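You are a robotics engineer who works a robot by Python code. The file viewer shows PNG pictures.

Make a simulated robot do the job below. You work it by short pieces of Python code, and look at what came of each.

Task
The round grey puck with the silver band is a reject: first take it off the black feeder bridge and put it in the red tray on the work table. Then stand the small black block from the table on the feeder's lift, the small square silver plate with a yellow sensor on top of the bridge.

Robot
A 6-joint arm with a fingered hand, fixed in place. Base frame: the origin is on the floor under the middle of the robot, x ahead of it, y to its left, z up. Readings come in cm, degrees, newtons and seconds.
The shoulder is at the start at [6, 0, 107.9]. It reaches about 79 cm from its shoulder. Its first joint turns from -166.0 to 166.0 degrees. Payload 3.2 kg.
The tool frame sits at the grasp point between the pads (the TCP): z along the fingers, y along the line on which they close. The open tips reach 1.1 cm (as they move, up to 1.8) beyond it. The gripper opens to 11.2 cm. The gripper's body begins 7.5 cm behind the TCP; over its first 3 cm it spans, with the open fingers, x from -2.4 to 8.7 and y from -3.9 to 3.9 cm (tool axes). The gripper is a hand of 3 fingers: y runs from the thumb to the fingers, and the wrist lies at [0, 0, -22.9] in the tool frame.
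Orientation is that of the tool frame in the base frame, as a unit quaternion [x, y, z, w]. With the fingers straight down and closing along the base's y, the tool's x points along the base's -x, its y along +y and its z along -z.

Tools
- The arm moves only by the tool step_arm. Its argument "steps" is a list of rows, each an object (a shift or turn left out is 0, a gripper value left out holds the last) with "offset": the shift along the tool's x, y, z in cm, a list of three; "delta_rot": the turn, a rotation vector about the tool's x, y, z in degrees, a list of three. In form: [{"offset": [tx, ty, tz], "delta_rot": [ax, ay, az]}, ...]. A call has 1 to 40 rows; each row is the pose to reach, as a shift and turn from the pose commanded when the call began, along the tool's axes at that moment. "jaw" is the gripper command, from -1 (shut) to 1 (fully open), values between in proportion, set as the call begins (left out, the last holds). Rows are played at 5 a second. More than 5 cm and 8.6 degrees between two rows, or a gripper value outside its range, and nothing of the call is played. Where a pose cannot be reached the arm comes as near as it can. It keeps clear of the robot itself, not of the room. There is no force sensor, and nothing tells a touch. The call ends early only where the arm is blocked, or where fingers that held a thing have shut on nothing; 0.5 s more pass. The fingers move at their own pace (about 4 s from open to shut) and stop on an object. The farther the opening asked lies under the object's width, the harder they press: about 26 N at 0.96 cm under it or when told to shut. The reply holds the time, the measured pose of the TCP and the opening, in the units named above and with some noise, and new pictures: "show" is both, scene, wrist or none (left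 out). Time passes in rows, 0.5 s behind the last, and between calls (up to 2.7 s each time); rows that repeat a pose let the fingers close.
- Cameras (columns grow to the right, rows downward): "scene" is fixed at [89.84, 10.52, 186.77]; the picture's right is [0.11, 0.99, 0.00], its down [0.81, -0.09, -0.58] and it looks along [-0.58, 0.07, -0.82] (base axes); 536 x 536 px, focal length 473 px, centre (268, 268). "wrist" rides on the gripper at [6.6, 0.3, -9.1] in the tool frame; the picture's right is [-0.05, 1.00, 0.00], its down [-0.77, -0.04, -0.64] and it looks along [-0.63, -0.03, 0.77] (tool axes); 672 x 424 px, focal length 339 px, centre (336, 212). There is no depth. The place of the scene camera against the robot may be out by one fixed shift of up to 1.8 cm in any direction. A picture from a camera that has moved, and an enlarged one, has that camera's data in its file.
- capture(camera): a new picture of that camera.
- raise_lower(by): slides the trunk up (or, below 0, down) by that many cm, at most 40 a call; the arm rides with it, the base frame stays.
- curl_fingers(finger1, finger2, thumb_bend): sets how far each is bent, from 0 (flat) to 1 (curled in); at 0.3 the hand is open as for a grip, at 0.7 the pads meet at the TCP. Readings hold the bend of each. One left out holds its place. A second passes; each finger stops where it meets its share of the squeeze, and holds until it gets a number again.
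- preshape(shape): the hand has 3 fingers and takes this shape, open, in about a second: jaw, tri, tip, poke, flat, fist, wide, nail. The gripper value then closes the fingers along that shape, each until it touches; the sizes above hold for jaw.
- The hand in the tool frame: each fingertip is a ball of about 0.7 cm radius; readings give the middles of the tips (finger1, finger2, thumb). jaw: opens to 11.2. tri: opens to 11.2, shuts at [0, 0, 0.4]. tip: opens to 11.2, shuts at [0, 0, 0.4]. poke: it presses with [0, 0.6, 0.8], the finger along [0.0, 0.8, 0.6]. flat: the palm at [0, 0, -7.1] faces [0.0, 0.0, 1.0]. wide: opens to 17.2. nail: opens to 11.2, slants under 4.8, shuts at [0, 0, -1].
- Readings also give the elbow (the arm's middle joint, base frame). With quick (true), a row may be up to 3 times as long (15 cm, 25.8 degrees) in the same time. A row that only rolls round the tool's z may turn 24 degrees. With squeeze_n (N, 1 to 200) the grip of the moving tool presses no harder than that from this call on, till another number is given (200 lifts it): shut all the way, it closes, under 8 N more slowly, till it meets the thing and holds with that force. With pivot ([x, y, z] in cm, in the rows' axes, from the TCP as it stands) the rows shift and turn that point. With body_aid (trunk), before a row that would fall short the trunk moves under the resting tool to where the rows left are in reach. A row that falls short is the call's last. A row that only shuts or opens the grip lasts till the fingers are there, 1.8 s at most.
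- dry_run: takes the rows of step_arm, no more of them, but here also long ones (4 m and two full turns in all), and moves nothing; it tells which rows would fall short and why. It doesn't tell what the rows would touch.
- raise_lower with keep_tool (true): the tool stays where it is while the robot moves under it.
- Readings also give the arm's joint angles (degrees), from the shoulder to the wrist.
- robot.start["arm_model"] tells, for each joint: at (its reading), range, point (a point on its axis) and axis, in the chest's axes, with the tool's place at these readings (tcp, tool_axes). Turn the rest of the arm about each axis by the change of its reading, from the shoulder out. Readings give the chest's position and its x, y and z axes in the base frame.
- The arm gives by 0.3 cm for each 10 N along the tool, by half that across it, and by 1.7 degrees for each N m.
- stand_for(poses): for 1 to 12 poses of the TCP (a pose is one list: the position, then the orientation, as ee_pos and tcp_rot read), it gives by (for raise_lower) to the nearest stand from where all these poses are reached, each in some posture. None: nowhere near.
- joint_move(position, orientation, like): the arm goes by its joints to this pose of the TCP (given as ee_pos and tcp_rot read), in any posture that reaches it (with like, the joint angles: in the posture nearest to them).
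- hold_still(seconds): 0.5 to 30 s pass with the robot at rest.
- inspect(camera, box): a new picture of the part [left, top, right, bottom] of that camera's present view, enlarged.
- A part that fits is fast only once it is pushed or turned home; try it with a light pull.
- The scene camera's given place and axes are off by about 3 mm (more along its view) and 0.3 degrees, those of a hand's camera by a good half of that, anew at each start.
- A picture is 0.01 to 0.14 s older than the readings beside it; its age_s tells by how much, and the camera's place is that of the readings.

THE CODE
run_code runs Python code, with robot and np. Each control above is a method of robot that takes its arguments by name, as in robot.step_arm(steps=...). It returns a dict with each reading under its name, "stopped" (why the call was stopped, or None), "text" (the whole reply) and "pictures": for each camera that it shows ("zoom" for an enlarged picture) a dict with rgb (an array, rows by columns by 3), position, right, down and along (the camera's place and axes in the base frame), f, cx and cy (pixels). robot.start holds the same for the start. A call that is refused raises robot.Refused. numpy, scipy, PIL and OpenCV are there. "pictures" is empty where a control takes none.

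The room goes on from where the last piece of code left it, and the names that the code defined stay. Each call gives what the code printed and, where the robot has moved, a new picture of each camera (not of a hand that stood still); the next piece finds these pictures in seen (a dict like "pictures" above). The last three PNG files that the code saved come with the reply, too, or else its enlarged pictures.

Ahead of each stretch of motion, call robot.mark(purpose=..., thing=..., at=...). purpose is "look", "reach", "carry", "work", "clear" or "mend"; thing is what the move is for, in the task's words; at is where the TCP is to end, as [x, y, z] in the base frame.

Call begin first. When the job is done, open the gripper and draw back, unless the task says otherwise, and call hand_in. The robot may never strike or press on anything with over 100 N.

Request:
begin()

```text
The code runs in /workdir/runs/start0.
time_s: 0.0
ee_pos: [27.88, -3.02, 129.86]
tcp_rot: [-0.001, 1.0, 0.002, 0.001]
grip_width: 11.2
shape: jaw
bend: [0.3, 0.3, 0.3]
fingertips: [[0.99, 6.18, 0.47], [-0.93, 6.18, 0.51], [-0.01, -6.2, 0.44]]
joint angles: [7.9, -5.9, 0.0, 68.4, -71.8, 161.4, -169.7]
elbow: [6.48, 0.19, 137.68]
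trunk travel left (down, up): [-56.2, 2.8]
chest position: [-0.05, -0.04, 107.88]
chest axes: [[1.0, 0.0, 0.0001], [0.0, 1.0, -0.0001], [-0.0001, 0.0001, 1.0]]
at 0 s; pictures: scene, wrist
```

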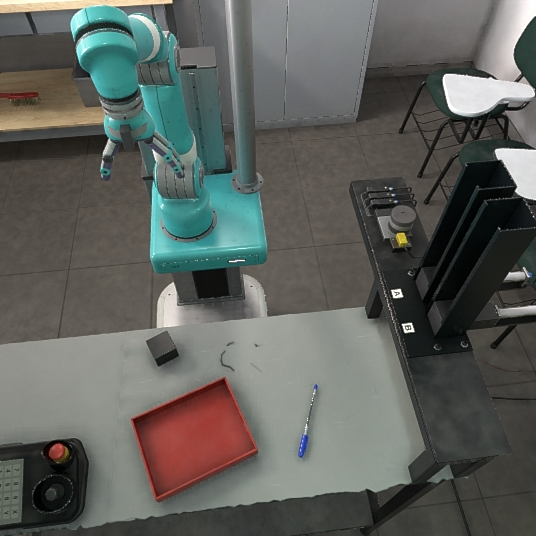

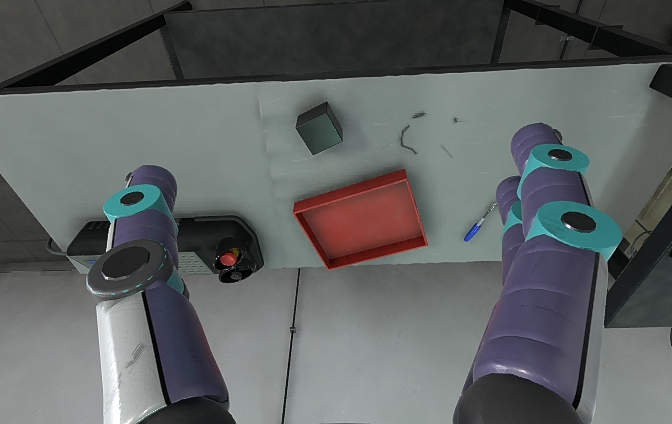

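```python
s=robot.start
for k,v in s.items():
    if k!='pictures': print(k,v)
for c,p in s['pictures'].items():
    print(c,{k:v for k,v in p.items() if k!='rgb'})
z1=robot.inspect(camera='scene',box=[350,175,450,275])
z2=robot.inspect(camera='scene',box=[330,140,536,380])
z3=robot.inspect(camera='scene',box=[120,305,210,395])
print({k:v for k,v in z1['pictures']['zoom'].items() if k!='rgb'}, z1['pictures']['zoom']['rgb'].shape)
```

```text
stopped None
text time_s: 0.0
ee_pos: [27.88, -3.02, 129.86]
tcp_rot: [-0.001, 1.0, 0.002, 0.001]
grip_width: 11.2
shape: jaw
bend: [0.3, 0.3, 0.3]
fingertips: [[0.99, 6.18, 0.47], [-0.93, 6.18, 0.51], [-0.01, -6.2, 0.44]]
joint angles: [7.9, -5.9, 0.0, 68.4, -71.8, 161.4, -169.7]
elbow: [6.48, 0.19, 137.68]
trunk travel left (down, up): [-56.2, 2.8]
chest position: [-0.05, -0.04, 107.88]
chest axes: [[1.0, 0.0, 0.0001], [0.0, 1.0, -0.0001], [-0.0001, 0.0001, 1.0]]
time_s 0.0
ee_pos [27.88, -3.02, 129.86]
tcp_rot [-0.001, 1.0, 0.002, 0.001]
grip_width 11.2
shape jaw
bend [0.3, 0.3, 0.3]
fingertips [[0.99, 6.18, 0.47], [-0.93, 6.18, 0.51], [-0.01, -6.2, 0.44]]
joint angles [7.9, -5.9, 0.0, 68.4, -71.8, 161.4, -169.7]
elbow [6.48, 0.19, 137.68]
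trunk travel left (down, up) [-56.2, 2.8]
chest position [-0.05, -0.04, 107.88]
chest axes [[1.0, 0.0, 0.0001], [0.0, 1.0, -0.0001], [-0.0001, 0.0001, 1.0]]
arm_model {'at': [7.88, -5.86, 0.0, 68.37, -71.78, 161.41, -169.69], 'range': [[-164.0, 164.0], [-84.0, 118.0], [0.0, 0.0], [2.0, 147.0], [-164.0, 164.0], [-164.0, 164.0], [-172.0, 172.0]], 'point': [[6.01, -0.01, -15.22], [6.01, -0.01, 0.01], [5.11, 0.12, 8.83], [6.36, -0.06, 29.77], [12.15, -0.86, 36.64], [27.76, -3.02, 44.84], [27.77, -3.01, 37.84]], 'axis': [[-0.0001, 0.0001, -1.0], [0.137, 0.9906, 0.0001], [0.0, 0.0, 0.0], [0.137, 0.9906, 0.0001], [0.8787, -0.1216, 0.4616], [0.8527, 0.1554, -0.4988], [0.0014, 0.0014, -1.0]], 'slides': [False, False, False, False, False, False, False], 'tcp': [27.79, -2.99, 21.97], 'tool_axes': [[-1.0, 0.0003, -0.0014], [0.0003, 1.0, 0.0014], [0.0014, 0.0014, -1.0]]}
scene {'position': array([ 89.84,  10.52, 186.77]), 'right': array([0.1123, 0.9937, 0.    ]), 'down': array([ 0.8101, -0.0915, -0.5791]), 'along': array([-0.5754,  0.065 , -0.8153]), 'f': 473.2, 'cx': 268.0, 'cy': 268.0, 'age_s': 0.083}
wrist {'position': array([ 21.01,  -2.75, 138.86]), 'right': array([0.0473, 0.9989, 0.0023]), 'down': array([ 0.7699, -0.0379,  0.6371]), 'along': array([ 0.6364, -0.0283, -0.7708]), 'f': 339.3, 'cx': 336.0, 'cy': 212.0, 'age_s': 0.052}
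{'position': array([ 89.84,  10.52, 186.77]), 'right': array([0.1123, 0.9937, 0.    ]), 'down': array([ 0.8101, -0.0915, -0.5791]), 'along': array([-0.5754,  0.065 , -0.8153]), 'f': 2536.6, 'cx': -439.5, 'cy': 498.5, 'age_s': 0.083} (536, 536, 3)
at 0 s; pictures: 002_zoom.png, 003_zoom.png, 004_zoom.png
```

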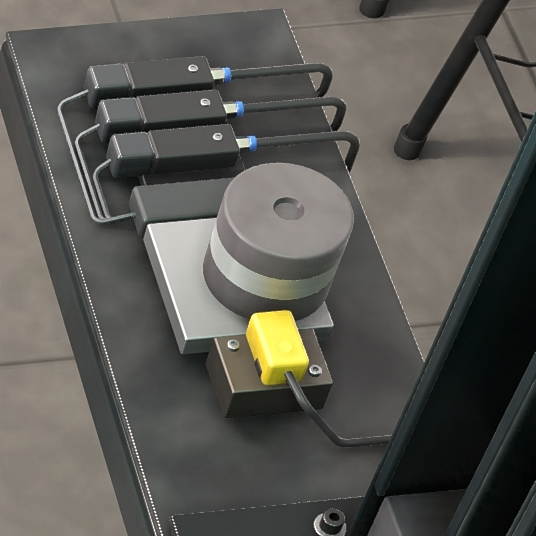

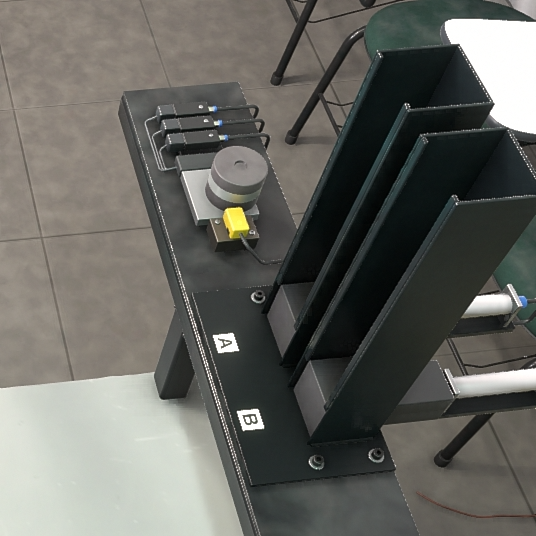

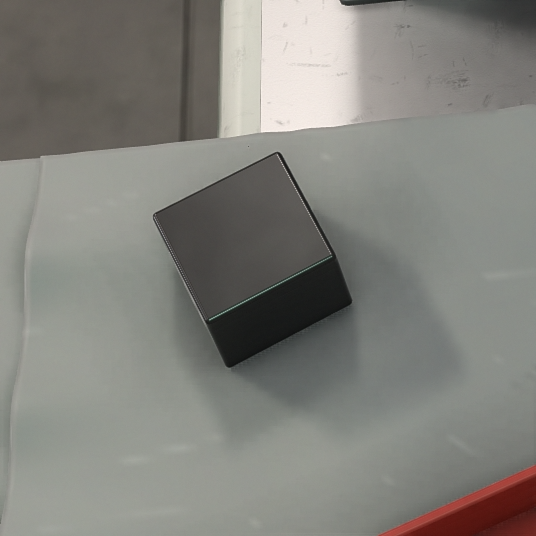

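```python
from PIL import Image
from scipy.spatial.transform import Rotation as R
def ray(p,u,v):
    d=p['along']+p['right']*(u-p['cx'])/p['f']+p['down']*(v-p['cy'])/p['f']
    return np.array(p['position'],float),d/np.linalg.norm(d)
def onz(p,u,v,z):
    o,d=ray(p,u,v); return o+d*(z-o[2])/d[2]
def proj(p,X):
    d=np.array(X,float)-p['position']; a=d@p['along']
    return np.array([p['cx']+p['f']*(d@p['right'])/a,p['cy']+p['f']*(d@p['down'])/a])
def tri(*obs):
    A=np.zeros((3,3));b=np.zeros(3);rs=[]
    for p,u,v in obs:
        o,d=ray(p,u,v);M=np.eye(3)-np.outer(d,d);A+=M;b+=M@o;rs.append((o,M))
    X=np.linalg.solve(A,b)
    return X.round(2),[round(float(np.linalg.norm(M@(X-o))),2) for o,M in rs]
S0=s['pictures']['scene'];W0=s['pictures']['wrist']
Zp=z1['pictures']['zoom'];Zf=z2['pictures']['zoom'];Zb=z3['pictures']['zoom']
Wb=robot.inspect(camera='wrist',box=[270,90,370,165])['pictures']['zoom']
Wt=robot.inspect(camera='wrist',box=[270,155,450,280])['pictures']['zoom']
Zt=robot.inspect(camera='scene',box=[120,365,270,515])['pictures']['zoom']
for p in (Wb,Wt,Zt): print(p['rgb'].shape,p['f'],p['cx'],p['cy'],p['position'])
```

```text
(424, 672, 3) 1917.9 426.5 689.7 [ 21.01  -2.75 138.86]
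(424, 672, 3) 1150.7 254.6 193.3 [ 21.01  -2.75 138.86]
(536, 536, 3) 1691.1 528.9 -346.6 [ 89.84  10.52 186.77]
at 0 s; pictures: 005_zoom.png, 006_zoom.png, 007_zoom.png
```

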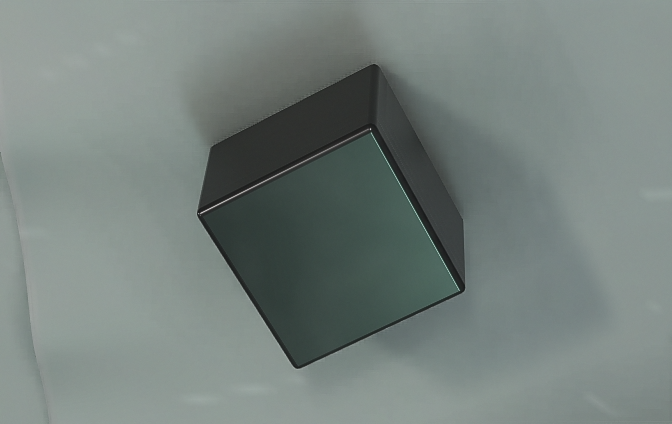

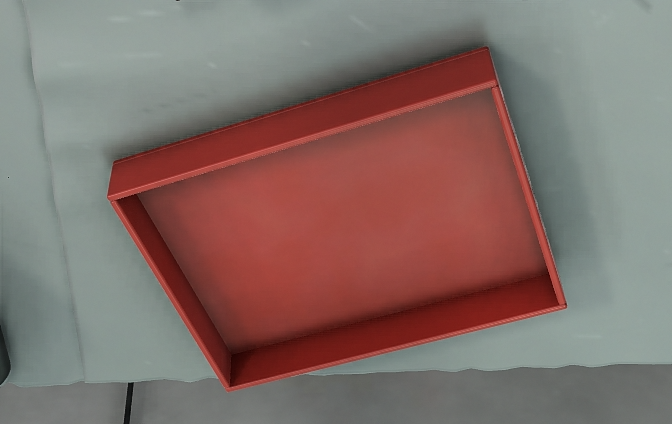

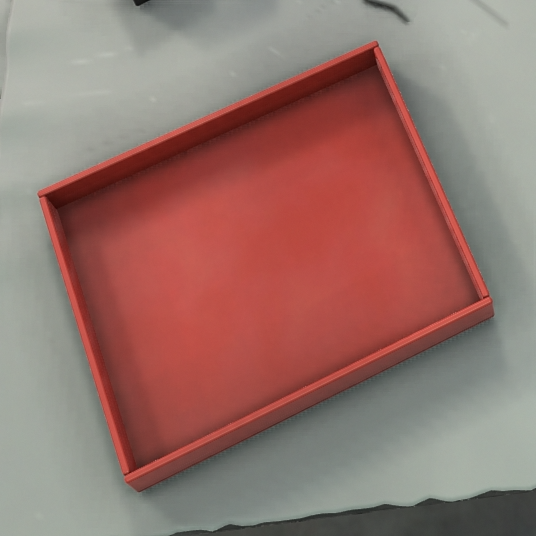

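```python
pairs={'b1':((Zb,280,151),(Wb,374,124)),'b2':((Zb,153,215),(Wb,197,213)),'b3':((Zb,206,322),(Wb,296,369)),'b4':((Zb,335,256),(Wb,466,291)),
't1':((Zt,377,41),(Wt,498,80)),'t2':((Zt,38,193),(Wt,107,197)),'t3':((Zt,125,479),(Wt,229,391)),'t4':((Zt,492,300),(Wt,567,307))}
for k,v in pairs.items(): print(k,tri(*v))
for k,(a,b) in pairs.items():
    o1,d1=ray(*a);o2,d2=ray(*b);n=np.cross(d1,d2);n/=np.linalg.norm(n);print(k,n.round(2),((o2-o1)@n).round(2))
```

```text
b1 (array([39.47, -5.24, 95.68]), [0.49, 0.49])
b2 (array([41.55, -9.71, 95.59]), [0.51, 0.51])
b3 (array([45.94, -7.7 , 95.66]), [0.52, 0.52])
b4 (array([43.9 , -3.24, 95.73]), [0.51, 0.51])
t1 (array([51.07,  6.6 , 95.12]), [0.47, 0.47])
t2 (array([ 57.62, -12.28,  94.51]), [0.49, 0.49])
t3 (array([72.47, -7.12, 94.66]), [0.56, 0.56])
t4 (array([66.01, 11.66, 95.05]), [0.41, 0.41])
b1 [ 0.13 -0.99  0.1 ] -0.98
b2 [ 0.08 -0.98  0.18] -1.03
b3 [ 0.1  -0.98  0.16] -1.05
b4 [ 0.15 -0.99  0.08] -1.01
t1 [ 0.24 -0.97 -0.05] -0.93
t2 [ 0.04 -0.97  0.23] -0.99
t3 [ 0.08 -0.98  0.18] -1.12
t4 [ 0.25 -0.97 -0.07] -0.82
at 0 s; pictures: none, as the robot has not moved
```

```python
Zh=robot.inspect(camera='scene',box=[90,110,200,220])['pictures']['zoom']
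import cv2
def tips(r):
    Rm=R.from_quat(r['tcp_rot']).as_matrix()
    return [np.array(r['ee_pos'])+Rm@np.array(t) for t in r['fingertips']]
im=Zh['rgb'].copy()
for t in tips(s):
    q=proj(Zh,t);print(t,q)
    cv2.circle(im,tuple(int(x) for x in q),int(0.7*Zh['f']/((t-Zh['position'])@Zh['along'])),(255,0,0),1)
Image.fromarray(im).resize((1072,1072),Image.LANCZOS).save('a.png')
```

```text
[ 26.87855743   3.1598431  129.41272824] [465.29868675 291.55677278]
[ 28.79862959   3.16383548 129.3765763 ] [466.20976001 329.86876712]
[ 27.90330292  -9.21815717 129.39523699] [112.1353815  339.49448429]
at 0 s; pictures: a.png
```

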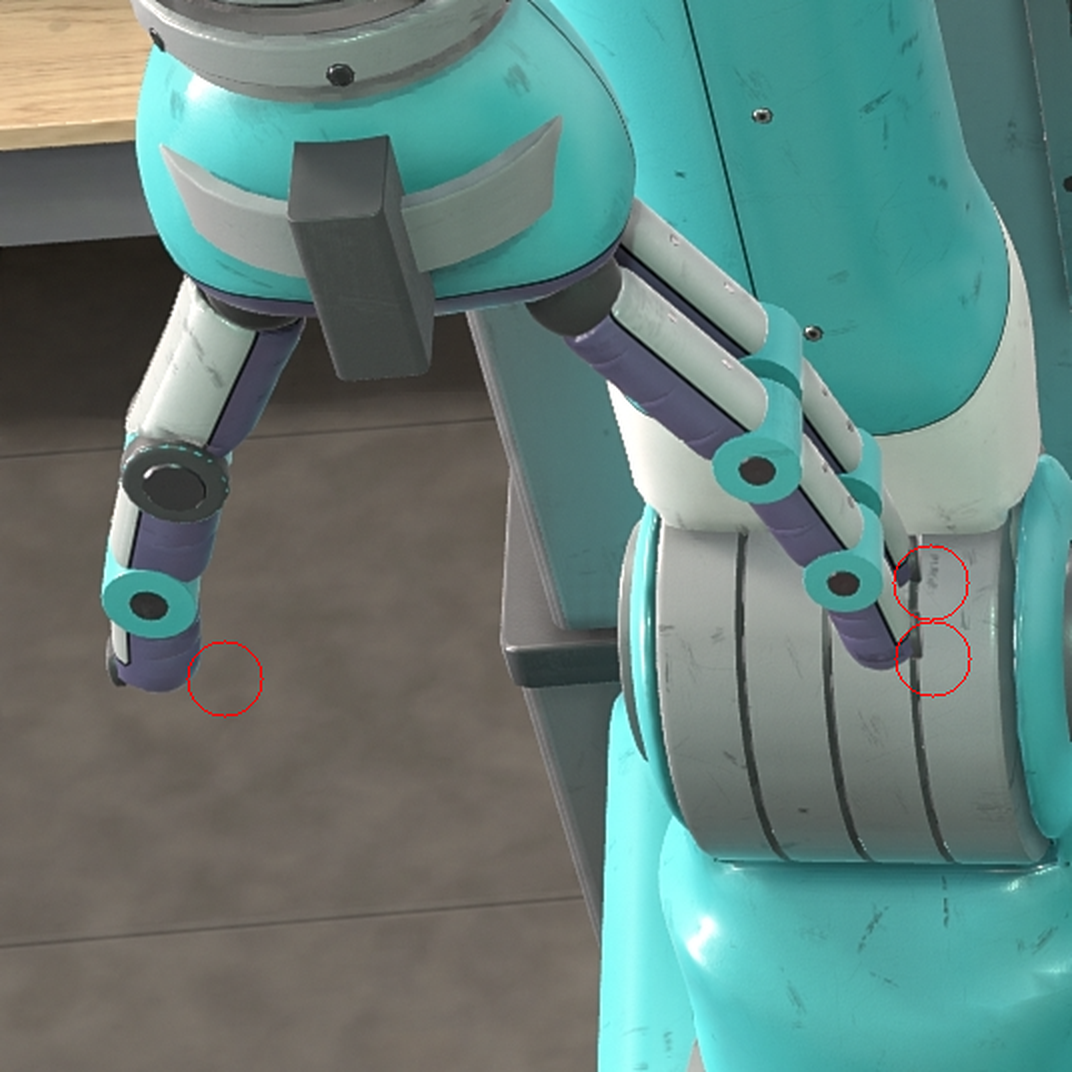

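```python
SH=1.1*S0['right']+0.47*S0['down']+0.6*S0['along'];print(SH)
def cs(p):
    q=dict(p);q['position']=np.array([89.84,10.52,186.77])+SH;return q
B={}
for k,(a,b) in pairs.items():
    B[k],e=tri((cs(a[0]),a[1],a[2]),b);print(k,B[k],e)
def below(p,u,v,X):
    o,d=ray(p,u,v);t=((X[:2]-o[:2])@d[:2])/(d[:2]@d[:2]);return o+d*t
print(below(Wb,376,63,B['b1']),below(Wb,212,146,B['b2']),below(cs(Zb),228,368,B['b3']),below(cs(Zb),353,304,B['b4']))
print(below(Wt,488,46,B['t1']),below(Wt,114,161,B['t2']),below(cs(Zt),140,491,B['t3']),below(cs(Zt),494,316,B['t4']))
Zl=robot.inspect(camera='scene',box=[345,250,445,350])['pictures']['zoom']
Zl2=robot.inspect(camera='scene',box=[390,400,520,530])['pictures']['zoom']
Wl=robot.inspect(camera='wrist',box=[500,30,672,350])['pictures']['zoom']
```

```text
[ 0.159037  1.089065 -0.761357]
b1 [39.69 -4.71 94.94] [0.07, 0.07]
b2 [41.76 -9.21 94.94] [0.08, 0.08]
b3 [46.18 -7.18 95.05] [0.06, 0.06]
b4 [44.16 -2.7  95.04] [0.05, 0.05]
t1 [51.4   7.22 94.48] [0.02, 0.02]
t2 [ 57.86 -11.75  94.05] [0.12, 0.12]
t3 [72.73 -6.56 94.29] [0.04, 0.04]
t4 [66.38 12.28 94.61] [0.07, 0.07]
[39.67956461 -4.80481355 91.20809104] [41.74936178 -9.24397456 91.0537438 ] [46.14731096 -7.10339485 91.0443994 ] [44.13638921 -2.62391945 91.03189174]
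[51.407159    7.19812521 91.55804256] [ 57.85233569 -11.78126594  91.13121234] [72.66241171 -6.4952778  90.46505052] [66.38375188 12.3930191  91.45943244]
at 0 s; pictures: 009_zoom.png, 010_zoom.png, 011_zoom.png
```

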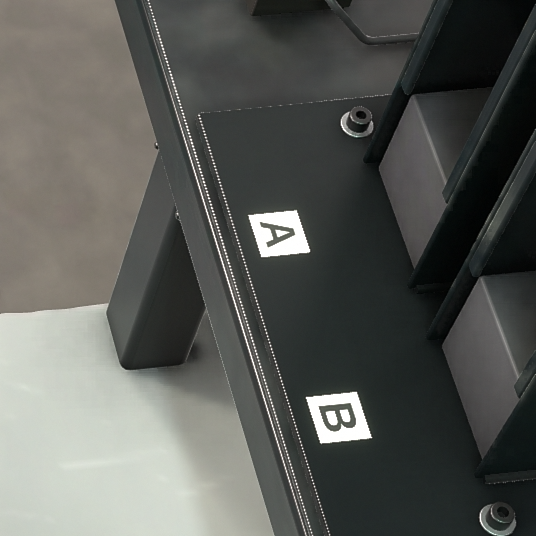

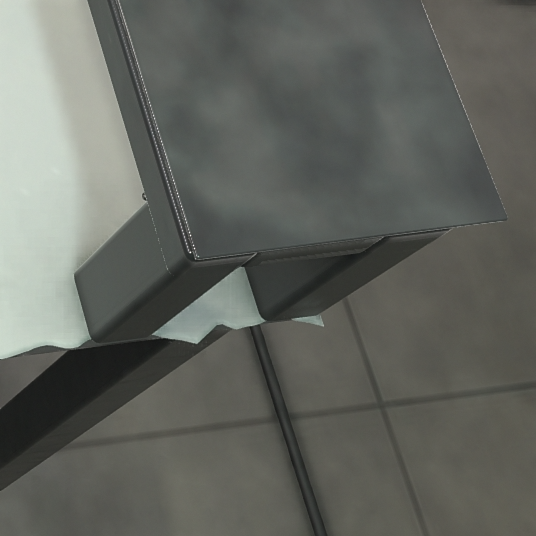

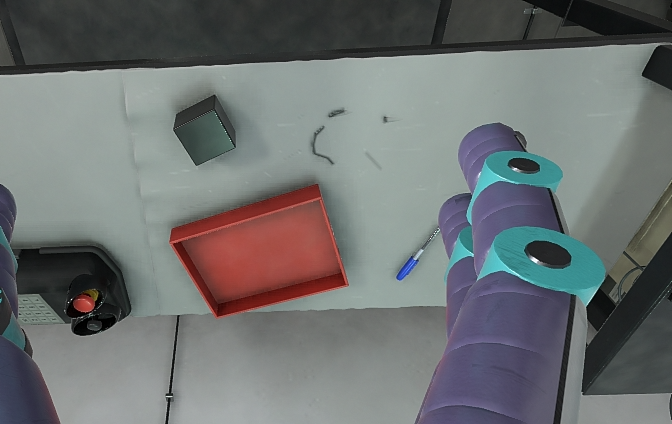

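```python
L=onz(cs(Zl2),95,343,91.1);print(L);T=below(cs(Zl2),193,260,L);print(T)
zb=T[2]
print('far corner',onz(cs(Zl2),507,219,zb))
print('near corners',onz(cs(Zp),8,33,zb),onz(cs(Zp),283,10,zb))
print('leg2',onz(cs(Zl),122,369,91.1),onz(cs(Zl),106,315,91.1),onz(cs(Zl),185,365,91.1))
sb=onz(cs(Zp),226,418,zb);st=below(cs(Zp),232,392,sb);print('sensor block',sb,st)
for zz in (st[2],st[2]+0.5,st[2]+1):
    print('plate',zz,[onz(cs(Zp),u,v,zz).round(2) for u,v in ((146,224),(185,342),(333,325))])
    pb=onz(cs(Zp),266,272,zz);pt=below(cs(Zp),288,208,pb);print('puck',pb,pt, np.linalg.norm(onz(cs(Zp),223,208,pt[2])-onz(cs(Zp),354,212,pt[2])))
tb=onz(cs(Zf),263,313,zb+0.4);tt=below(cs(Zf),380,51,tb);print('tower',tb,tt)
print([onz(cs(Zf),u,v,tt[2]).round(1) for u,v in ((458,45),(494,105),(406,105),(422,131),(456,199))])
```

```text
[74.80870171 40.46517851 91.1       ]
[ 74.77927214  40.44964792 106.38094906]
far corner [ 74.68173149  53.15590881 106.38094906]
near corners [ 10.90758976  40.48251116 106.38094906] [ 10.86390414  52.98072763 106.38094906]
leg2 [39.73854374 40.23124291 91.1       ] [37.05285991 40.16518496 91.1       ] [39.84985252 42.94876006 91.1       ]
sensor block [ 32.88071873  44.44346359 106.38094906] [ 32.8241166   44.34460399 107.99269534]
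plate 107.99269534400617 [array([ 23.95,  43.15, 107.99]), array([ 30.18,  43.16, 107.99]), array([ 29.99,  49.21, 107.99])]
puck [ 27.01108193  47.32216268 107.99269534] [ 27.00642814  47.3139522  111.82220224] 5.082012245859549
plate 108.49269534400617 [array([ 24.38,  42.95, 108.49]), array([ 30.56,  42.96, 108.49]), array([ 30.38,  48.97, 108.49])]
puck [ 27.41476834  47.09327936 108.49269534] [ 27.41014437  47.0851215  112.29765914] 5.0494419035221805
plate 108.99269534400617 [array([ 24.8 ,  42.74, 108.99]), array([ 30.95,  42.76, 108.99]), array([ 30.76,  48.73, 108.99])]
puck [ 27.81845474  46.86439604 108.99269534] [ 27.81386061  46.85629081 112.77311603] 5.016871561184818
tower [ 40.36724722  46.79606015 106.78094906] [ 40.33838948  46.75528496 137.8787922 ]
[array([ 40.4,  52.1, 137.9]), array([ 46. ,  52.2, 137.9]), array([ 45.4,  46.6, 137.9]), array([ 47.7,  46.8, 137.9]), array([ 53.2,  46.7, 137.9])]
at 0 s; pictures: none, as the robot has not moved
```

```python
R0=R.from_quat([0,1,0,0])
def ori(yaw): return R.from_euler('z',yaw,degrees=True)*R0
cur={'p':np.array(s['ee_pos']),'R':R.from_quat(s['tcp_rot'])}
def rows_for(poses,frm=None):
    frm=frm or cur
    Ri=frm['R'].inv()
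    return [{'offset':[round(float(x),3) for x in Ri.apply(np.array(p)-frm['p'])],'delta_rot':[round(float(x),3) for x in (Ri*r).as_rotvec(degrees=True)]} for p,r in poses]
test=[([27.4,47.1,120],ori(0)),([27.4,47.1,111.5],ori(0)),([27.4,47.1,119],ori(0)),([30,30,119],ori(0)),([61,0,103],ori(0)),([61,0,94.5],ori(0)),([61,0,103],ori(0)),([43,-6,103],ori(24.5)),([43,-6,94],ori(24.5)),([43,-6,103],ori(24.5)),([30,30,119],ori(0)),([27.4,47.1,119],ori(0))]
d=robot.dry_run(steps=rows_for(test));print(d['text'])
```

```text
would fall short: row 1, 2, 3, 4, 5, 6, 7, 12 (row 1: joint 5 at its end (1 is at the shoulder); short by 11.2 cm and 0.0 degrees; no clear posture reaches the last pose from here; it does with the tool turned by [30.0, 0.0, 0.0] degrees about the base axes; with body_aid the robot looks for a place from which the rows are in reach)
fingertips at the last pose, as now bent (base frame): [[26.4, 53.3, 118.3], [28.4, 53.3, 118.3], [27.4, 40.8, 118.5]]
at 0 s; pictures: scene, wrist
```

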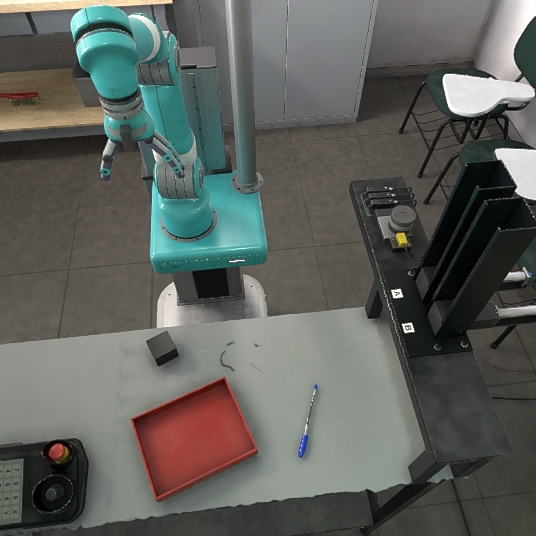

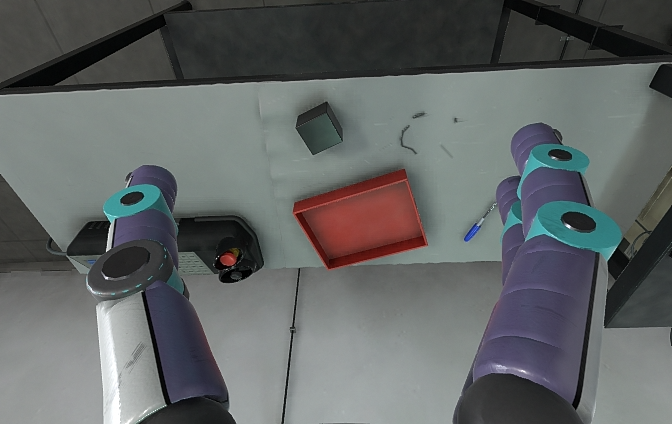

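```python
from scipy.optimize import least_squares
AM=s['arm_model'];q0=np.array(AM['at']);rng=np.array(AM['range'])
def fk(q,chest=np.array([0,0,107.9])):
    Rm=np.eye(3);t=np.zeros(3);pts=[]
    for i in range(7):
        a=np.array(AM['axis'][i]);p=np.array(AM['point'][i]);pts.append(Rm@p+t+chest)
        if np.linalg.norm(a)<.5: continue
        Ri=R.from_rotvec(a*np.radians(q[i]-q0[i])).as_matrix()
        t=t+Rm@(p-Ri@p);Rm=Rm@Ri
    return Rm@np.array(AM['tcp'])+t+chest,R.from_matrix(Rm@np.array(AM['tool_axes']).T),pts
idx=[0,1,3,4,5,6]
def ik(p,r,qs,chest=np.array([0,0,107.9])):
    def f(x):
        q=np.zeros(7);q[idx]=x;P,Q,_=fk(q,chest)
        return np.r_[P-p,(Q.inv()*r).as_rotvec()*30]
    o=least_squares(f,np.clip(np.array(qs)[idx],rng[idx,0]+.01,rng[idx,1]-.01),bounds=(rng[idx,0],rng[idx,1]))
    q=np.zeros(7);q[idx]=o.x;return q,np.linalg.norm(o.fun)
def ori(yaw,tilt=0,roll=0): return R.from_euler('z',yaw,degrees=True)*R.from_euler('x',roll,degrees=True)*R.from_euler('y',-tilt,degrees=True)*R0
for tilt in (25,30,35,40):
    print('tilt',tilt);q=q0.copy()
    for p,y in (([26,20,124],0),([25,40,119],0),([24.5,47.1,117],0),([27.4,47.1,111.3],0),([27.4,47.1,114.5],0),([26,44,117],0),([30,30,117],0),([62,0,103],0),([62,0,94.5],0),([40,-7,102],24.5),([43,-6,94],24.5),([30,30,117],0),([26.5,46,115],0),([27.4,46,111.3],0)):
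        q,e=ik(np.array(p),ori(y,tilt),q);print(p,q.round(0),round(e,2),fk(q)[2][3].round(0))
```

```text
tilt 25
[26, 20, 124] [-63. -12.   0.  94. -55. 105. -61.] 0.0 [  5.  -3. 138.]
[25, 40, 119] [-77.  25.   0.  58. -60. 110. -50.] 0.0 [ 10.  15. 133.]
[24.5, 47.1, 117] [-79.  52.   0.  14. -78. 137. -72.] 0.29 [ 11.  25. 124.]
[27.4, 47.1, 111.3] [-76.  43.   0.  44. -57. 105. -47.] 0.0 [ 11.  22. 127.]
[27.4, 47.1, 114.5] [-76.  48.   0.  28. -66. 121. -60.] 0.0 [ 12.  23. 125.]
[26, 44, 117] [-77.  36.   0.  44. -62. 114. -54.] 0.0 [ 11.  20. 130.]
[30, 30, 117] [-64.   7.   0.  89. -49.  89. -47.] 0.0 [  9.   6. 137.]
[62, 0, 103] [  -0.   37.    0.   73.  -14.   53. -104.] 0.0 [ 27.  -0. 129.]
[62, 0, 94.5] [ -0.  43.   0.  81.  -9.  36. -99.] 0.0 [ 29.  -0. 127.]
[40, -7, 102] [  23.    4.    0.  127.   20.   42. -172.] 0.15 [ 11.  -2. 137.]
[43, -6, 94] [  17.   18.    0.  126.   32.   26. -172.] 1.59 [ 18.  -4. 135.]
[30, 30, 117] [-64.   7.   0.  89. -49.  89. -47.] 0.0 [  9.   6. 137.]
[26.5, 46, 115] [-77.  42.   0.  38. -62. 115. -54.] 0.0 [ 11.  22. 128.]
[27.4, 46, 111.3] [-76.  39.   0.  51. -56. 101. -44.] 0.0 [ 11.  21. 129.]
tilt 30
[26, 20, 124] [-67. -14.   0.  97. -59. 102. -55.] 0.0 [  5.  -3. 137.]
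[25, 40, 119] [-79.  23.   0.  63. -63. 107. -45.] 0.0 [  9.  15. 134.]
[24.5, 47.1, 117] [-81.  46.   0.  27. -74. 125. -59.] 0.0 [ 10.  23. 126.]
[27.4, 47.1, 111.3] [-78.  41.   0.  49. -61. 101. -41.] 0.0 [ 11.  22. 128.]
[27.4, 47.1, 114.5] [-78.  44.   0.  38. -66. 112. -51.] 0.0 [ 11.  22. 127.]
[26, 44, 117] [-79.  34.   0.  50. -65. 109. -48.] 0.0 [ 10.  19. 131.]
[30, 30, 117] [-67.   5.   0.  92. -54.  85. -41.] 0.0 [  8.   6. 137.]
[62, 0, 103] [  -0.   34.    0.   80.  -11.   41. -101.] 0.0 [ 25.  -0. 131.]
[62, 0, 94.5] [ -0.  41.   0.  87.  -6.  25. -96.] 0.0 [ 28.  -0. 128.]
[40, -7, 102] [  22.    2.    0.  129.   25.   39. -172.] 1.97 [ 10.  -2. 137.]
[43, -6, 94] [  16.   17.    0.  126.   35.   25. -172.] 3.71 [ 17.  -3. 135.]
[30, 30, 117] [-67.   5.   0.  92. -54.  85. -41.] 0.0 [  8.   6. 137.]
[26.5, 46, 115] [-79.  39.   0.  45. -64. 109. -48.] 0.0 [ 10.  21. 129.]
[27.4, 46, 111.3] [-78.  38.   0.  55. -59.  97. -39.] 0.0 [ 10.  20. 129.]
tilt 35
[26, 20, 124] [-71. -15.   0. 101. -64. 100. -49.] 0.0 [  5.  -4. 137.]
[25, 40, 119] [-82.  22.   0.  67. -67. 104. -40.] 0.0 [  8.  14. 134.]
[24.5, 47.1, 117] [-83.  42.   0.  37. -74. 117. -51.] 0.0 [  9.  22. 128.]
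[27.4, 47.1, 111.3] [-80.  40.   0.  54. -64.  97. -36.] 0.0 [ 10.  21. 128.]
[27.4, 47.1, 114.5] [-80.  41.   0.  45. -68. 106. -44.] 0.0 [ 10.  22. 128.]
[26, 44, 117] [-81.  32.   0.  55. -68. 105. -42.] 0.0 [  9.  18. 131.]
[30, 30, 117] [-70.   4.   0.  96. -59.  83. -34.] 0.0 [  8.   5. 137.]
[62, 0, 103] [ -0.  32.   0.  87.  -8.  30. -98.] 0.0 [ 24.  -0. 131.]
[62, 0, 94.5] [ -0.  40.   0.  93.  -4.  14. -93.] 0.0 [ 27.  -0. 129.]
[40, -7, 102] [  21.    0.    0.  130.   29.   36. -172.] 3.82 [  9.  -1. 137.]
[43, -6, 94] [  15.   16.    0.  127.   38.   24. -172.] 5.82 [ 17.  -3. 135.]
[30, 30, 117] [-70.   4.   0.  96. -59.  83. -34.] 0.0 [  8.   5. 137.]
[26.5, 46, 115] [-81.  37.   0.  51. -68. 105. -42.] 0.0 [  9.  20. 129.]
[27.4, 46, 111.3] [-80.  37.   0.  60. -64.  94. -33.] 0.0 [ 10.  20. 130.]
tilt 40
[26, 20, 124] [-75. -17.   0. 105. -69.  99. -43.] 0.0 [  5.  -5. 137.]
[25, 40, 119] [-84.  22.   0.  71. -72. 102. -35.] 0.0 [  8.  14. 134.]
[24.5, 47.1, 117] [-85.  40.   0.  44. -76. 112. -44.] 0.0 [  8.  22. 128.]
[27.4, 47.1, 111.3] [-82.  39.   0.  58. -69.  95. -30.] 0.0 [  9.  21. 129.]
[27.4, 47.1, 114.5] [-82.  40.   0.  50. -72. 103. -38.] 0.0 [  9.  21. 129.]
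[26, 44, 117] [-83.  31.   0.  60. -72. 103. -37.] 0.0 [  8.  18. 131.]
[30, 30, 117] [-73.   4.   0. 100. -65.  82. -28.] 0.0 [  8.   5. 137.]
[62, 0, 103] [ -0.  30.   0.  93.  -5.  20. -95.] 0.0 [ 24.  -0. 132.]
[62, 0, 94.5] [ -0.  39.   0.  99.  -1.   3. -90.] 0.0 [ 27.  -0. 129.]
[40, -7, 102] [  20.   -2.    0.  132.   33.   34. -172.] 5.68 [  8.  -1. 138.]
[43, -6, 94] [  15.   14.    0.  128.   40.   23. -172.] 7.93 [ 16.  -3. 136.]
[30, 30, 117] [-73.   4.   0. 100. -65.  82. -28.] 0.0 [  8.   5. 137.]
[26.5, 46, 115] [-83.  36.   0.  55. -71. 102. -36.] 0.0 [  9.  20. 130.]
[27.4, 46, 111.3] [-82.  36.   0.  63. -68.  92. -28.] 0.0 [  9.  20. 130.]
at 0 s; pictures: none, as the robot has not moved
```

```python
qt,_=ik(np.array([61,0,102]),ori(0,30),[0,34,0,80,-11,41,-101])
for yaw,tilt in ((24.5,15),(24.5,20),(24.5,22),(-65.5,25),(-65.5,30)):
    print(yaw,tilt);q=qt.copy()
    for p,y in (([52,-3,103],yaw/2),([43,-6,101],yaw),([43,-6,94],yaw),([43,-6,101],yaw),([35,15,113],yaw/2),([29,35,114],0),([27.4,46,114],0),([27.4,46,113],0),([27.4,46,111.3],0)):
        q,e=ik(np.array(p),ori(y,tilt),q);print(p,q.round(0),round(e,2))
print(onz(cs(S0),247,184,92.6))
yb=onz(cs(Zp),262,378,108.0);print(yb)
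```

```text
24.5 15
[52, -3, 103] [   6.   25.    0.   91.  -10.   59. -127.] 0.0
[43, -6, 101] [  15.   13.    0.  114.    1.   49. -152.] 0.0
[43, -6, 94] [  15.   21.    0.  120.   12.   33. -155.] 0.0
[43, -6, 101] [  15.   13.    0.  114.    1.   49. -152.] 0.0
[35, 15, 113] [-31.  -5.   0. 108. -26.  74. -90.] 0.0
[29, 35, 114] [-64.  19.   0.  76. -42.  94. -52.] 0.0
[27.4, 46, 114] [-71.  53.   0.  14. -67. 137. -75.] 0.03
[27.4, 46, 113] [-71.  47.   0.  29. -57. 123. -64.] 0.0
[27.4, 46, 111.3] [-71.  44.   0.  38. -51. 113. -57.] 0.0
24.5 20
[52, -3, 103] [   7.   22.    0.   97.   -3.   50. -128.] 0.0
[43, -6, 101] [  17.   11.    0.  118.   10.   44. -159.] 0.0
[43, -6, 94] [  17.   20.    0.  124.   26.   28. -168.] 0.0
[43, -6, 101] [  17.   11.    0.  118.   10.   44. -159.] 0.0
[35, 15, 113] [-32.  -8.   0. 113. -26.  67. -85.] 0.0
[29, 35, 114] [-67.  17.   0.  80. -46.  90. -47.] 0.0
[27.4, 46, 114] [-74.  45.   0.  33. -59. 118. -60.] 0.0
[27.4, 46, 113] [-74.  43.   0.  38. -56. 113. -56.] 0.0
[27.4, 46, 111.3] [-74.  41.   0.  45. -53. 106. -50.] 0.0
24.5 22
[52, -3, 103] [   7.   21.    0.   99.   -1.   46. -129.] 0.0
[43, -6, 101] [  18.   10.    0.  120.   15.   42. -162.] 0.0
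[43, -6, 94] [  18.   19.    0.  125.   31.   27. -172.] 0.33
[43, -6, 101] [  18.   10.    0.  120.   15.   42. -162.] 0.0
[35, 15, 113] [-33. -10.   0. 115. -27.  64. -83.] 0.0
[29, 35, 114] [-68.  16.   0.  81. -47.  89. -44.] 0.0
[27.4, 46, 114] [-74.  43.   0.  37. -59. 115. -56.] 0.0
[27.4, 46, 113] [-74.  42.   0.  41. -57. 110. -53.] 0.0
[27.4, 46, 111.3] [-74.  41.   0.  47. -54. 104. -48.] 0.0
-65.5 25
[52, -3, 103] [ -3.  21.   0. 100. -35.  47. -51.] 0.0
[43, -6, 101] [ -5.  15.   0. 115. -48.  55. -12.] 0.0
[43, -6, 94] [ -5.  23.   0. 120. -54.  41.   5.] 0.0
[43, -6, 101] [ -5.  15.   0. 115. -48.  55. -12.] 0.0
[35, 15, 113] [-44.  -1.   0. 106. -50.  83. -29.] 0.0
[29, 35, 114] [-69.  15.   0.  84. -50.  87. -41.] 0.0
[27.4, 46, 114] [-76.  41.   0.  41. -60. 111. -52.] 0.0
[27.4, 46, 113] [-76.  40.   0.  45. -58. 107. -49.] 0.0
[27.4, 46, 111.3] [-76.  39.   0.  51. -56. 101. -44.] 0.0
-65.5 30
[52, -3, 103] [ -5.  19.   0. 105. -42.  41. -40.] 0.0
[43, -6, 101] [ -8.  15.   0. 117. -56.  55.  -3.] 0.0
[43, -6, 94] [ -8.  24.   0. 122. -64.  43.  16.] 0.0
[43, -6, 101] [ -8.  15.   0. 117. -56.  55.  -3.] 0.0
[35, 15, 113] [-48.  -1.   0. 109. -55.  83. -23.] 0.0
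[29, 35, 114] [-72.  14.   0.  87. -54.  84. -34.] 0.0
[27.4, 46, 114] [-78.  39.   0.  47. -63. 105. -46.] 0.0
[27.4, 46, 113] [-78.  38.   0.  51. -61. 102. -43.] 0.0
[27.4, 46, 111.3] [-78.  38.   0.  55. -59.  97. -39.] 0.0
[-4.94180386 16.47856302 92.6       ]
[ 32.28630418  45.68808783 108.        ]
at 0 s; pictures: none, as the robot has not moved
```

```python
from scipy.interpolate import PchipInterpolator
from scipy.spatial.transform import Slerp
last=s
def plan(wps,vmax=3.8,wmax=6.0,acc=1.3):
    P=np.array([cur['p']]+[np.array(w[0],float) for w in wps]);Rs=R.concatenate([cur['R']]+[w[1] for w in wps])
    seg=[max(np.linalg.norm(P[i+1]-P[i]),np.degrees((Rs[i].inv()*Rs[i+1]).magnitude())*vmax/wmax,1e-3) for i in range(len(P)-1)]
    u=np.r_[0,np.cumsum(seg)];sp=PchipInterpolator(u,P);sl=Slerp(u,Rs)
    uu=np.linspace(0,u[-1],600);pp=sp(uu);rr=sl(uu)
    ds=np.maximum(np.linalg.norm(np.diff(pp,axis=0),axis=1),np.degrees((rr[:-1].inv()*rr[1:]).magnitude())*vmax/wmax)
    S=np.r_[0,np.cumsum(ds)];n=1
    while True:
        v=np.array([min(vmax,acc*(i+.6),acc*(n-i-.4)) for i in range(n)])
        if v.sum()>=S[-1]:break
        n+=1
    ui=np.clip(np.interp(np.cumsum(v)/v.sum()*S[-1],S,uu),0,u[-1])
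    return [(sp(x),sl(x)) for x in ui]
def check(poses):
    q=np.array(last['joint angles'])
    for p,r in poses:
        q,e=ik(p,r,q,np.array([0,0,last['chest position'][2]]));print(np.round(p,1),q.round(0),round(e,2))
def go(poses,**kw):
    global last
    r=robot.step_arm(steps=rows_for(poses),**kw);last=r
    print(r['text'])
    if r['stopped'] is None and np.linalg.norm(np.array(r['ee_pos'])-poses[-1][0])<0.6:
        cur['p']=np.array(poses[-1][0],float);cur['R']=poses[-1][1]
    else:
        print('!! not as commanded',r['stopped']);cur['p']=np.array(r['ee_pos']);cur['R']=R.from_quat(r['tcp_rot'])
    return r
jw=lambda w:2*w/11.2-1
ps=plan([([28,21,125.5],ori(0,13)),([23,43.5,119],ori(0,25))])
check(ps)
d=robot.dry_run(steps=rows_for(ps));print(d['text'])
if 'would fall short' not in d['text']:
    robot.mark(purpose='reach',thing='round grey puck with the silver band',at=[23,43.5,119])
    r1=go(ps,jaw=jw(8.2),show='both')
```

```text
[ 27.9  -2.3 129.8] [   6.   -6.    0.   69.  -69.  159. -166.] 0.0
[ 27.9  -0.3 129.5] [   1.   -8.    0.   71.  -65.  154. -156.] 0.0
[ 27.9   2.9 129. ] [  -8.   -9.    0.   74.  -59.  146. -141.] 0.0
[ 28.    6.5 128.4] [ -18.  -10.    0.   76.  -55.  139. -126.] 0.0
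[ 28.   10.1 127.8] [ -28.   -9.    0.   77.  -53.  133. -113.] 0.0
[ 28.   13.7 127.1] [ -37.   -8.    0.   78.  -51.  128. -101.] 0.0
[ 28.   17.3 126.3] [-44.  -5.   0.  77. -51. 124. -91.] 0.0
[ 28.   20.8 125.5] [-51.  -2.   0.  76. -51. 120. -82.] 0.0
[ 27.8  24.4 124.7] [-57.   2.   0.  74. -52. 117. -75.] 0.0
[ 27.4  27.9 123.8] [-62.   7.   0.  71. -53. 115. -68.] 0.0
[ 26.7  31.3 122.9] [-67.  11.   0.  68. -55. 114. -63.] 0.0
[ 25.8  34.7 121.9] [-71.  16.   0.  63. -57. 114. -59.] 0.0
[ 24.8  38.1 120.8] [-75.  22.   0.  57. -60. 115. -56.] 0.0
[ 23.8  41.  119.8] [-78.  28.   0.  50. -63. 118. -55.] 0.0
[ 23.2  42.8 119.2] [-80.  33.   0.  45. -65. 120. -56.] 0.0
[ 23.   43.5 119. ] [-80.  34.   0.  42. -67. 122. -56.] 0.0
every row is in reach
fingertips at the last pose, as now bent (base frame): [[22.3, 49.7, 118.0], [24.1, 49.7, 118.8], [23.2, 37.2, 118.5]]
time_s: 3.6
ee_pos: [23.12, 43.63, 118.83]
tcp_rot: [0.001, 0.977, -0.002, 0.215]
grip_width: 8.03
shape: jaw
bend: [0.41, 0.41, 0.41]
fingertips: [[1.05, 4.82, 0.43], [-1.02, 4.81, 0.47], [0.05, -4.9, 0.31]]
joint angles: [-80.3, 34.8, 0.0, 41.8, -66.8, 121.9, -56.3]
elbow: [9.19, 19.43, 130.56]
joints allow a turn about the tool's z of: [230.0, -110.0]
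trunk travel left (down, up): [-56.2, 2.8]
chest position: [-0.04, -0.03, 107.88]
chest axes: [[1.0, 0.0, 0.0], [0.0, 1.0, -0.0002], [0.0, 0.0002, 1.0]]
at 4 s; pictures: scene, wrist
```

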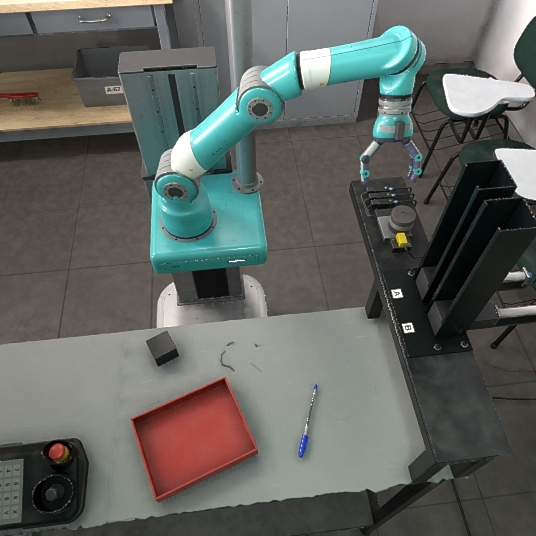

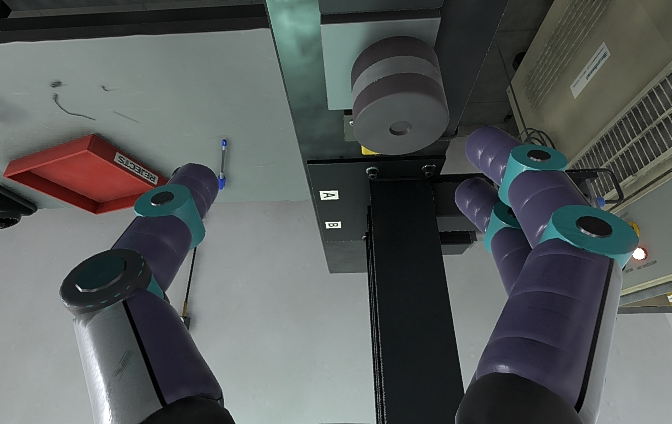

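```python
W1=r1['pictures']['wrist']
W1z=robot.inspect(camera='wrist',box=[290,5,480,205])['pictures']['zoom']
Zh2=robot.inspect(camera='scene',box=[345,110,435,200])['pictures']['zoom']
print(W1['position'],W1z['position'],W1z['along'])
Image.fromarray(W1z['rgb']).resize((1344,848),Image.LANCZOS).save('b.png')
im=cv2.resize(Zh2['rgb'],(1072,1072),interpolation=cv2.INTER_CUBIC)
for t in tips(r1):
    q=proj(cs(Zh2),t)*2;print(t,q)
    cv2.circle(im,tuple(int(x) for x in q),int(1.4*Zh2['f']/((t-Zh['position'])@Zh['along'])),(255,0,0),1)
Image.fromarray(im).save('a.png')
Image.fromarray(Zp['rgb'][140:440,110:410]).resize((1200,1200),Image.LANCZOS).save('c.png')
```

```text
[ 13.06  43.8  124.2 ] [ 13.06  43.8  124.2 ] [ 0.9001 -0.0365 -0.4342]
[ 22.36106274  48.44923574 117.9821904 ] [772.65717575 788.70316129]
[ 24.25659562  48.43679959 118.81489709] [816.0439919  830.89422567]
[ 23.19097504  38.72875986 118.54467975] [234.12598323 843.87556706]
at 4 s; pictures: b.png, a.png, c.png
```

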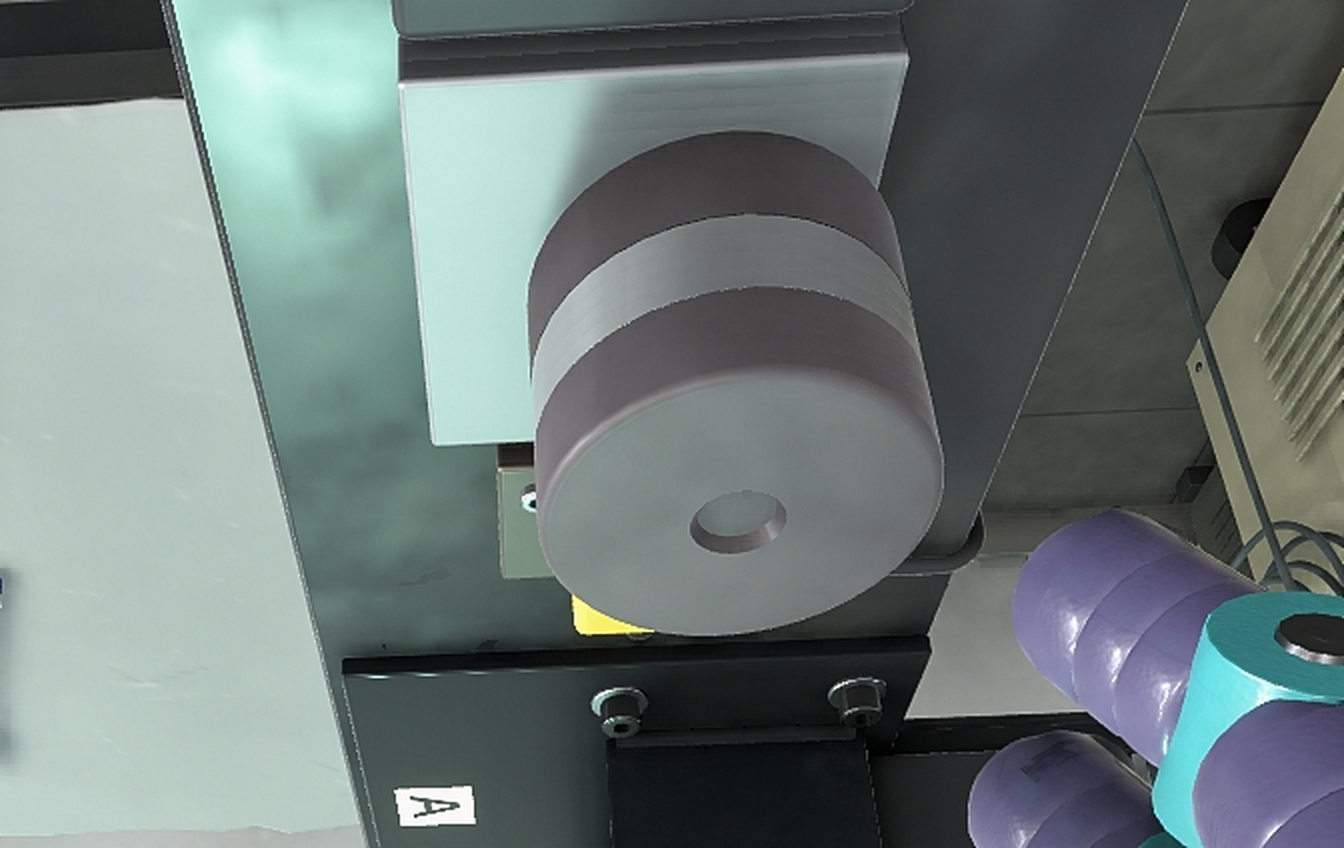

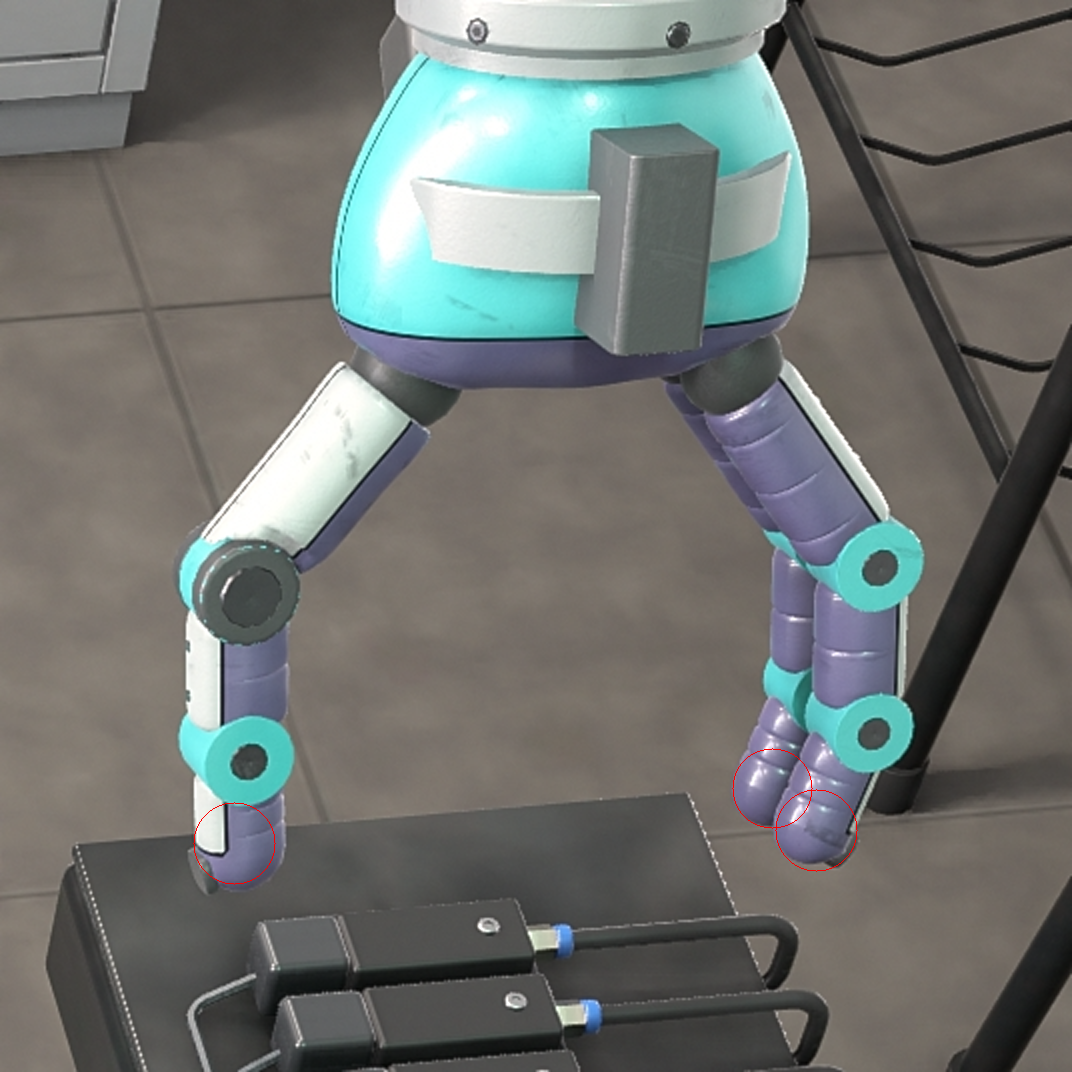

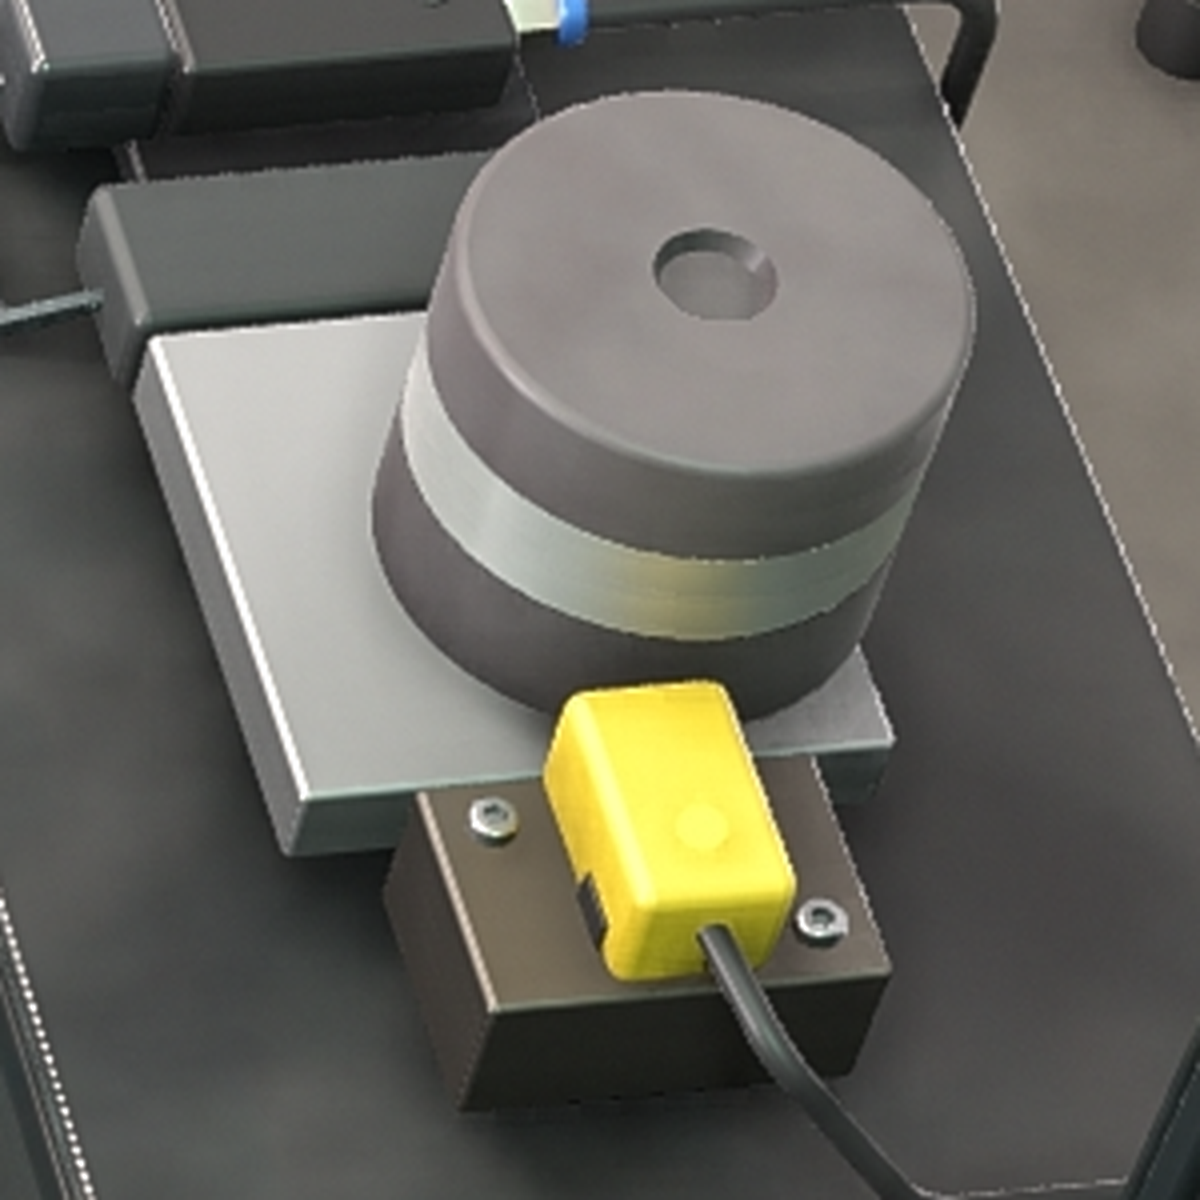

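```python
c=lambda u,v:(cs(Zp),110+u/4,140+v/4);w=lambda u,v:(W1z,u/2,v/2)
for k,a,b in (('puck top',c(716,274),w(738,522)),('plate -x-y',c(152,338),w(401,85)),('plate +x-y',c(302,800),w(432,445)),('mount',c(494,1010),w(502,578)),('mount2',c(420,794),w(499,467)),('yellow',c(640,910),w(577,635))):
    print(k,tri(a,b))
zp=tri(c(152,338),w(401,85))[0][2]
print(onz(*w(908,55),zp),onz(*c(894,742),zp))
pt=tri(c(716,274),w(738,522))[0]
print(onz(*w(540,540),pt[2]),onz(*w(943,470),pt[2]),onz(*w(740,131),zp))
zy=tri(c(640,910),w(577,635))[0][2];print(onz(*c(572,690),zy),onz(*c(722,682),zy))
print(tri((W1,94,134),(cs(Zt),377,41)))
```

```text
puck top (array([ 27.58,  46.88, 112.43]), [0.16, 0.16])
plate -x-y (array([ 24.31,  42.91, 108.4 ]), [0.15, 0.15])
plate +x-y (array([ 30.37,  42.87, 108.39]), [0.17, 0.17])
mount (array([ 33.38,  43.9 , 108.71]), [0.18, 0.18])
mount2 (array([ 30.64,  43.92, 108.65]), [0.18, 0.18])
yellow (array([ 33.31,  45.1 , 110.  ]), [0.15, 0.15])
[ 24.22146962  48.67784849 108.4       ] [ 30.33457102  49.02858003 108.4       ]
[ 27.68124543  44.24394547 112.43      ] [ 26.7062203   49.06045136 112.43      ] [ 25.0937473   46.84325457 108.4       ]
[ 30.58139447  45.34246725 110.        ] [ 30.64679026  46.81516959 110.        ]
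(array([50.57,  7.29, 92.23]), [0.19, 0.19])
at 4 s; pictures: none, as the robot has not moved
```

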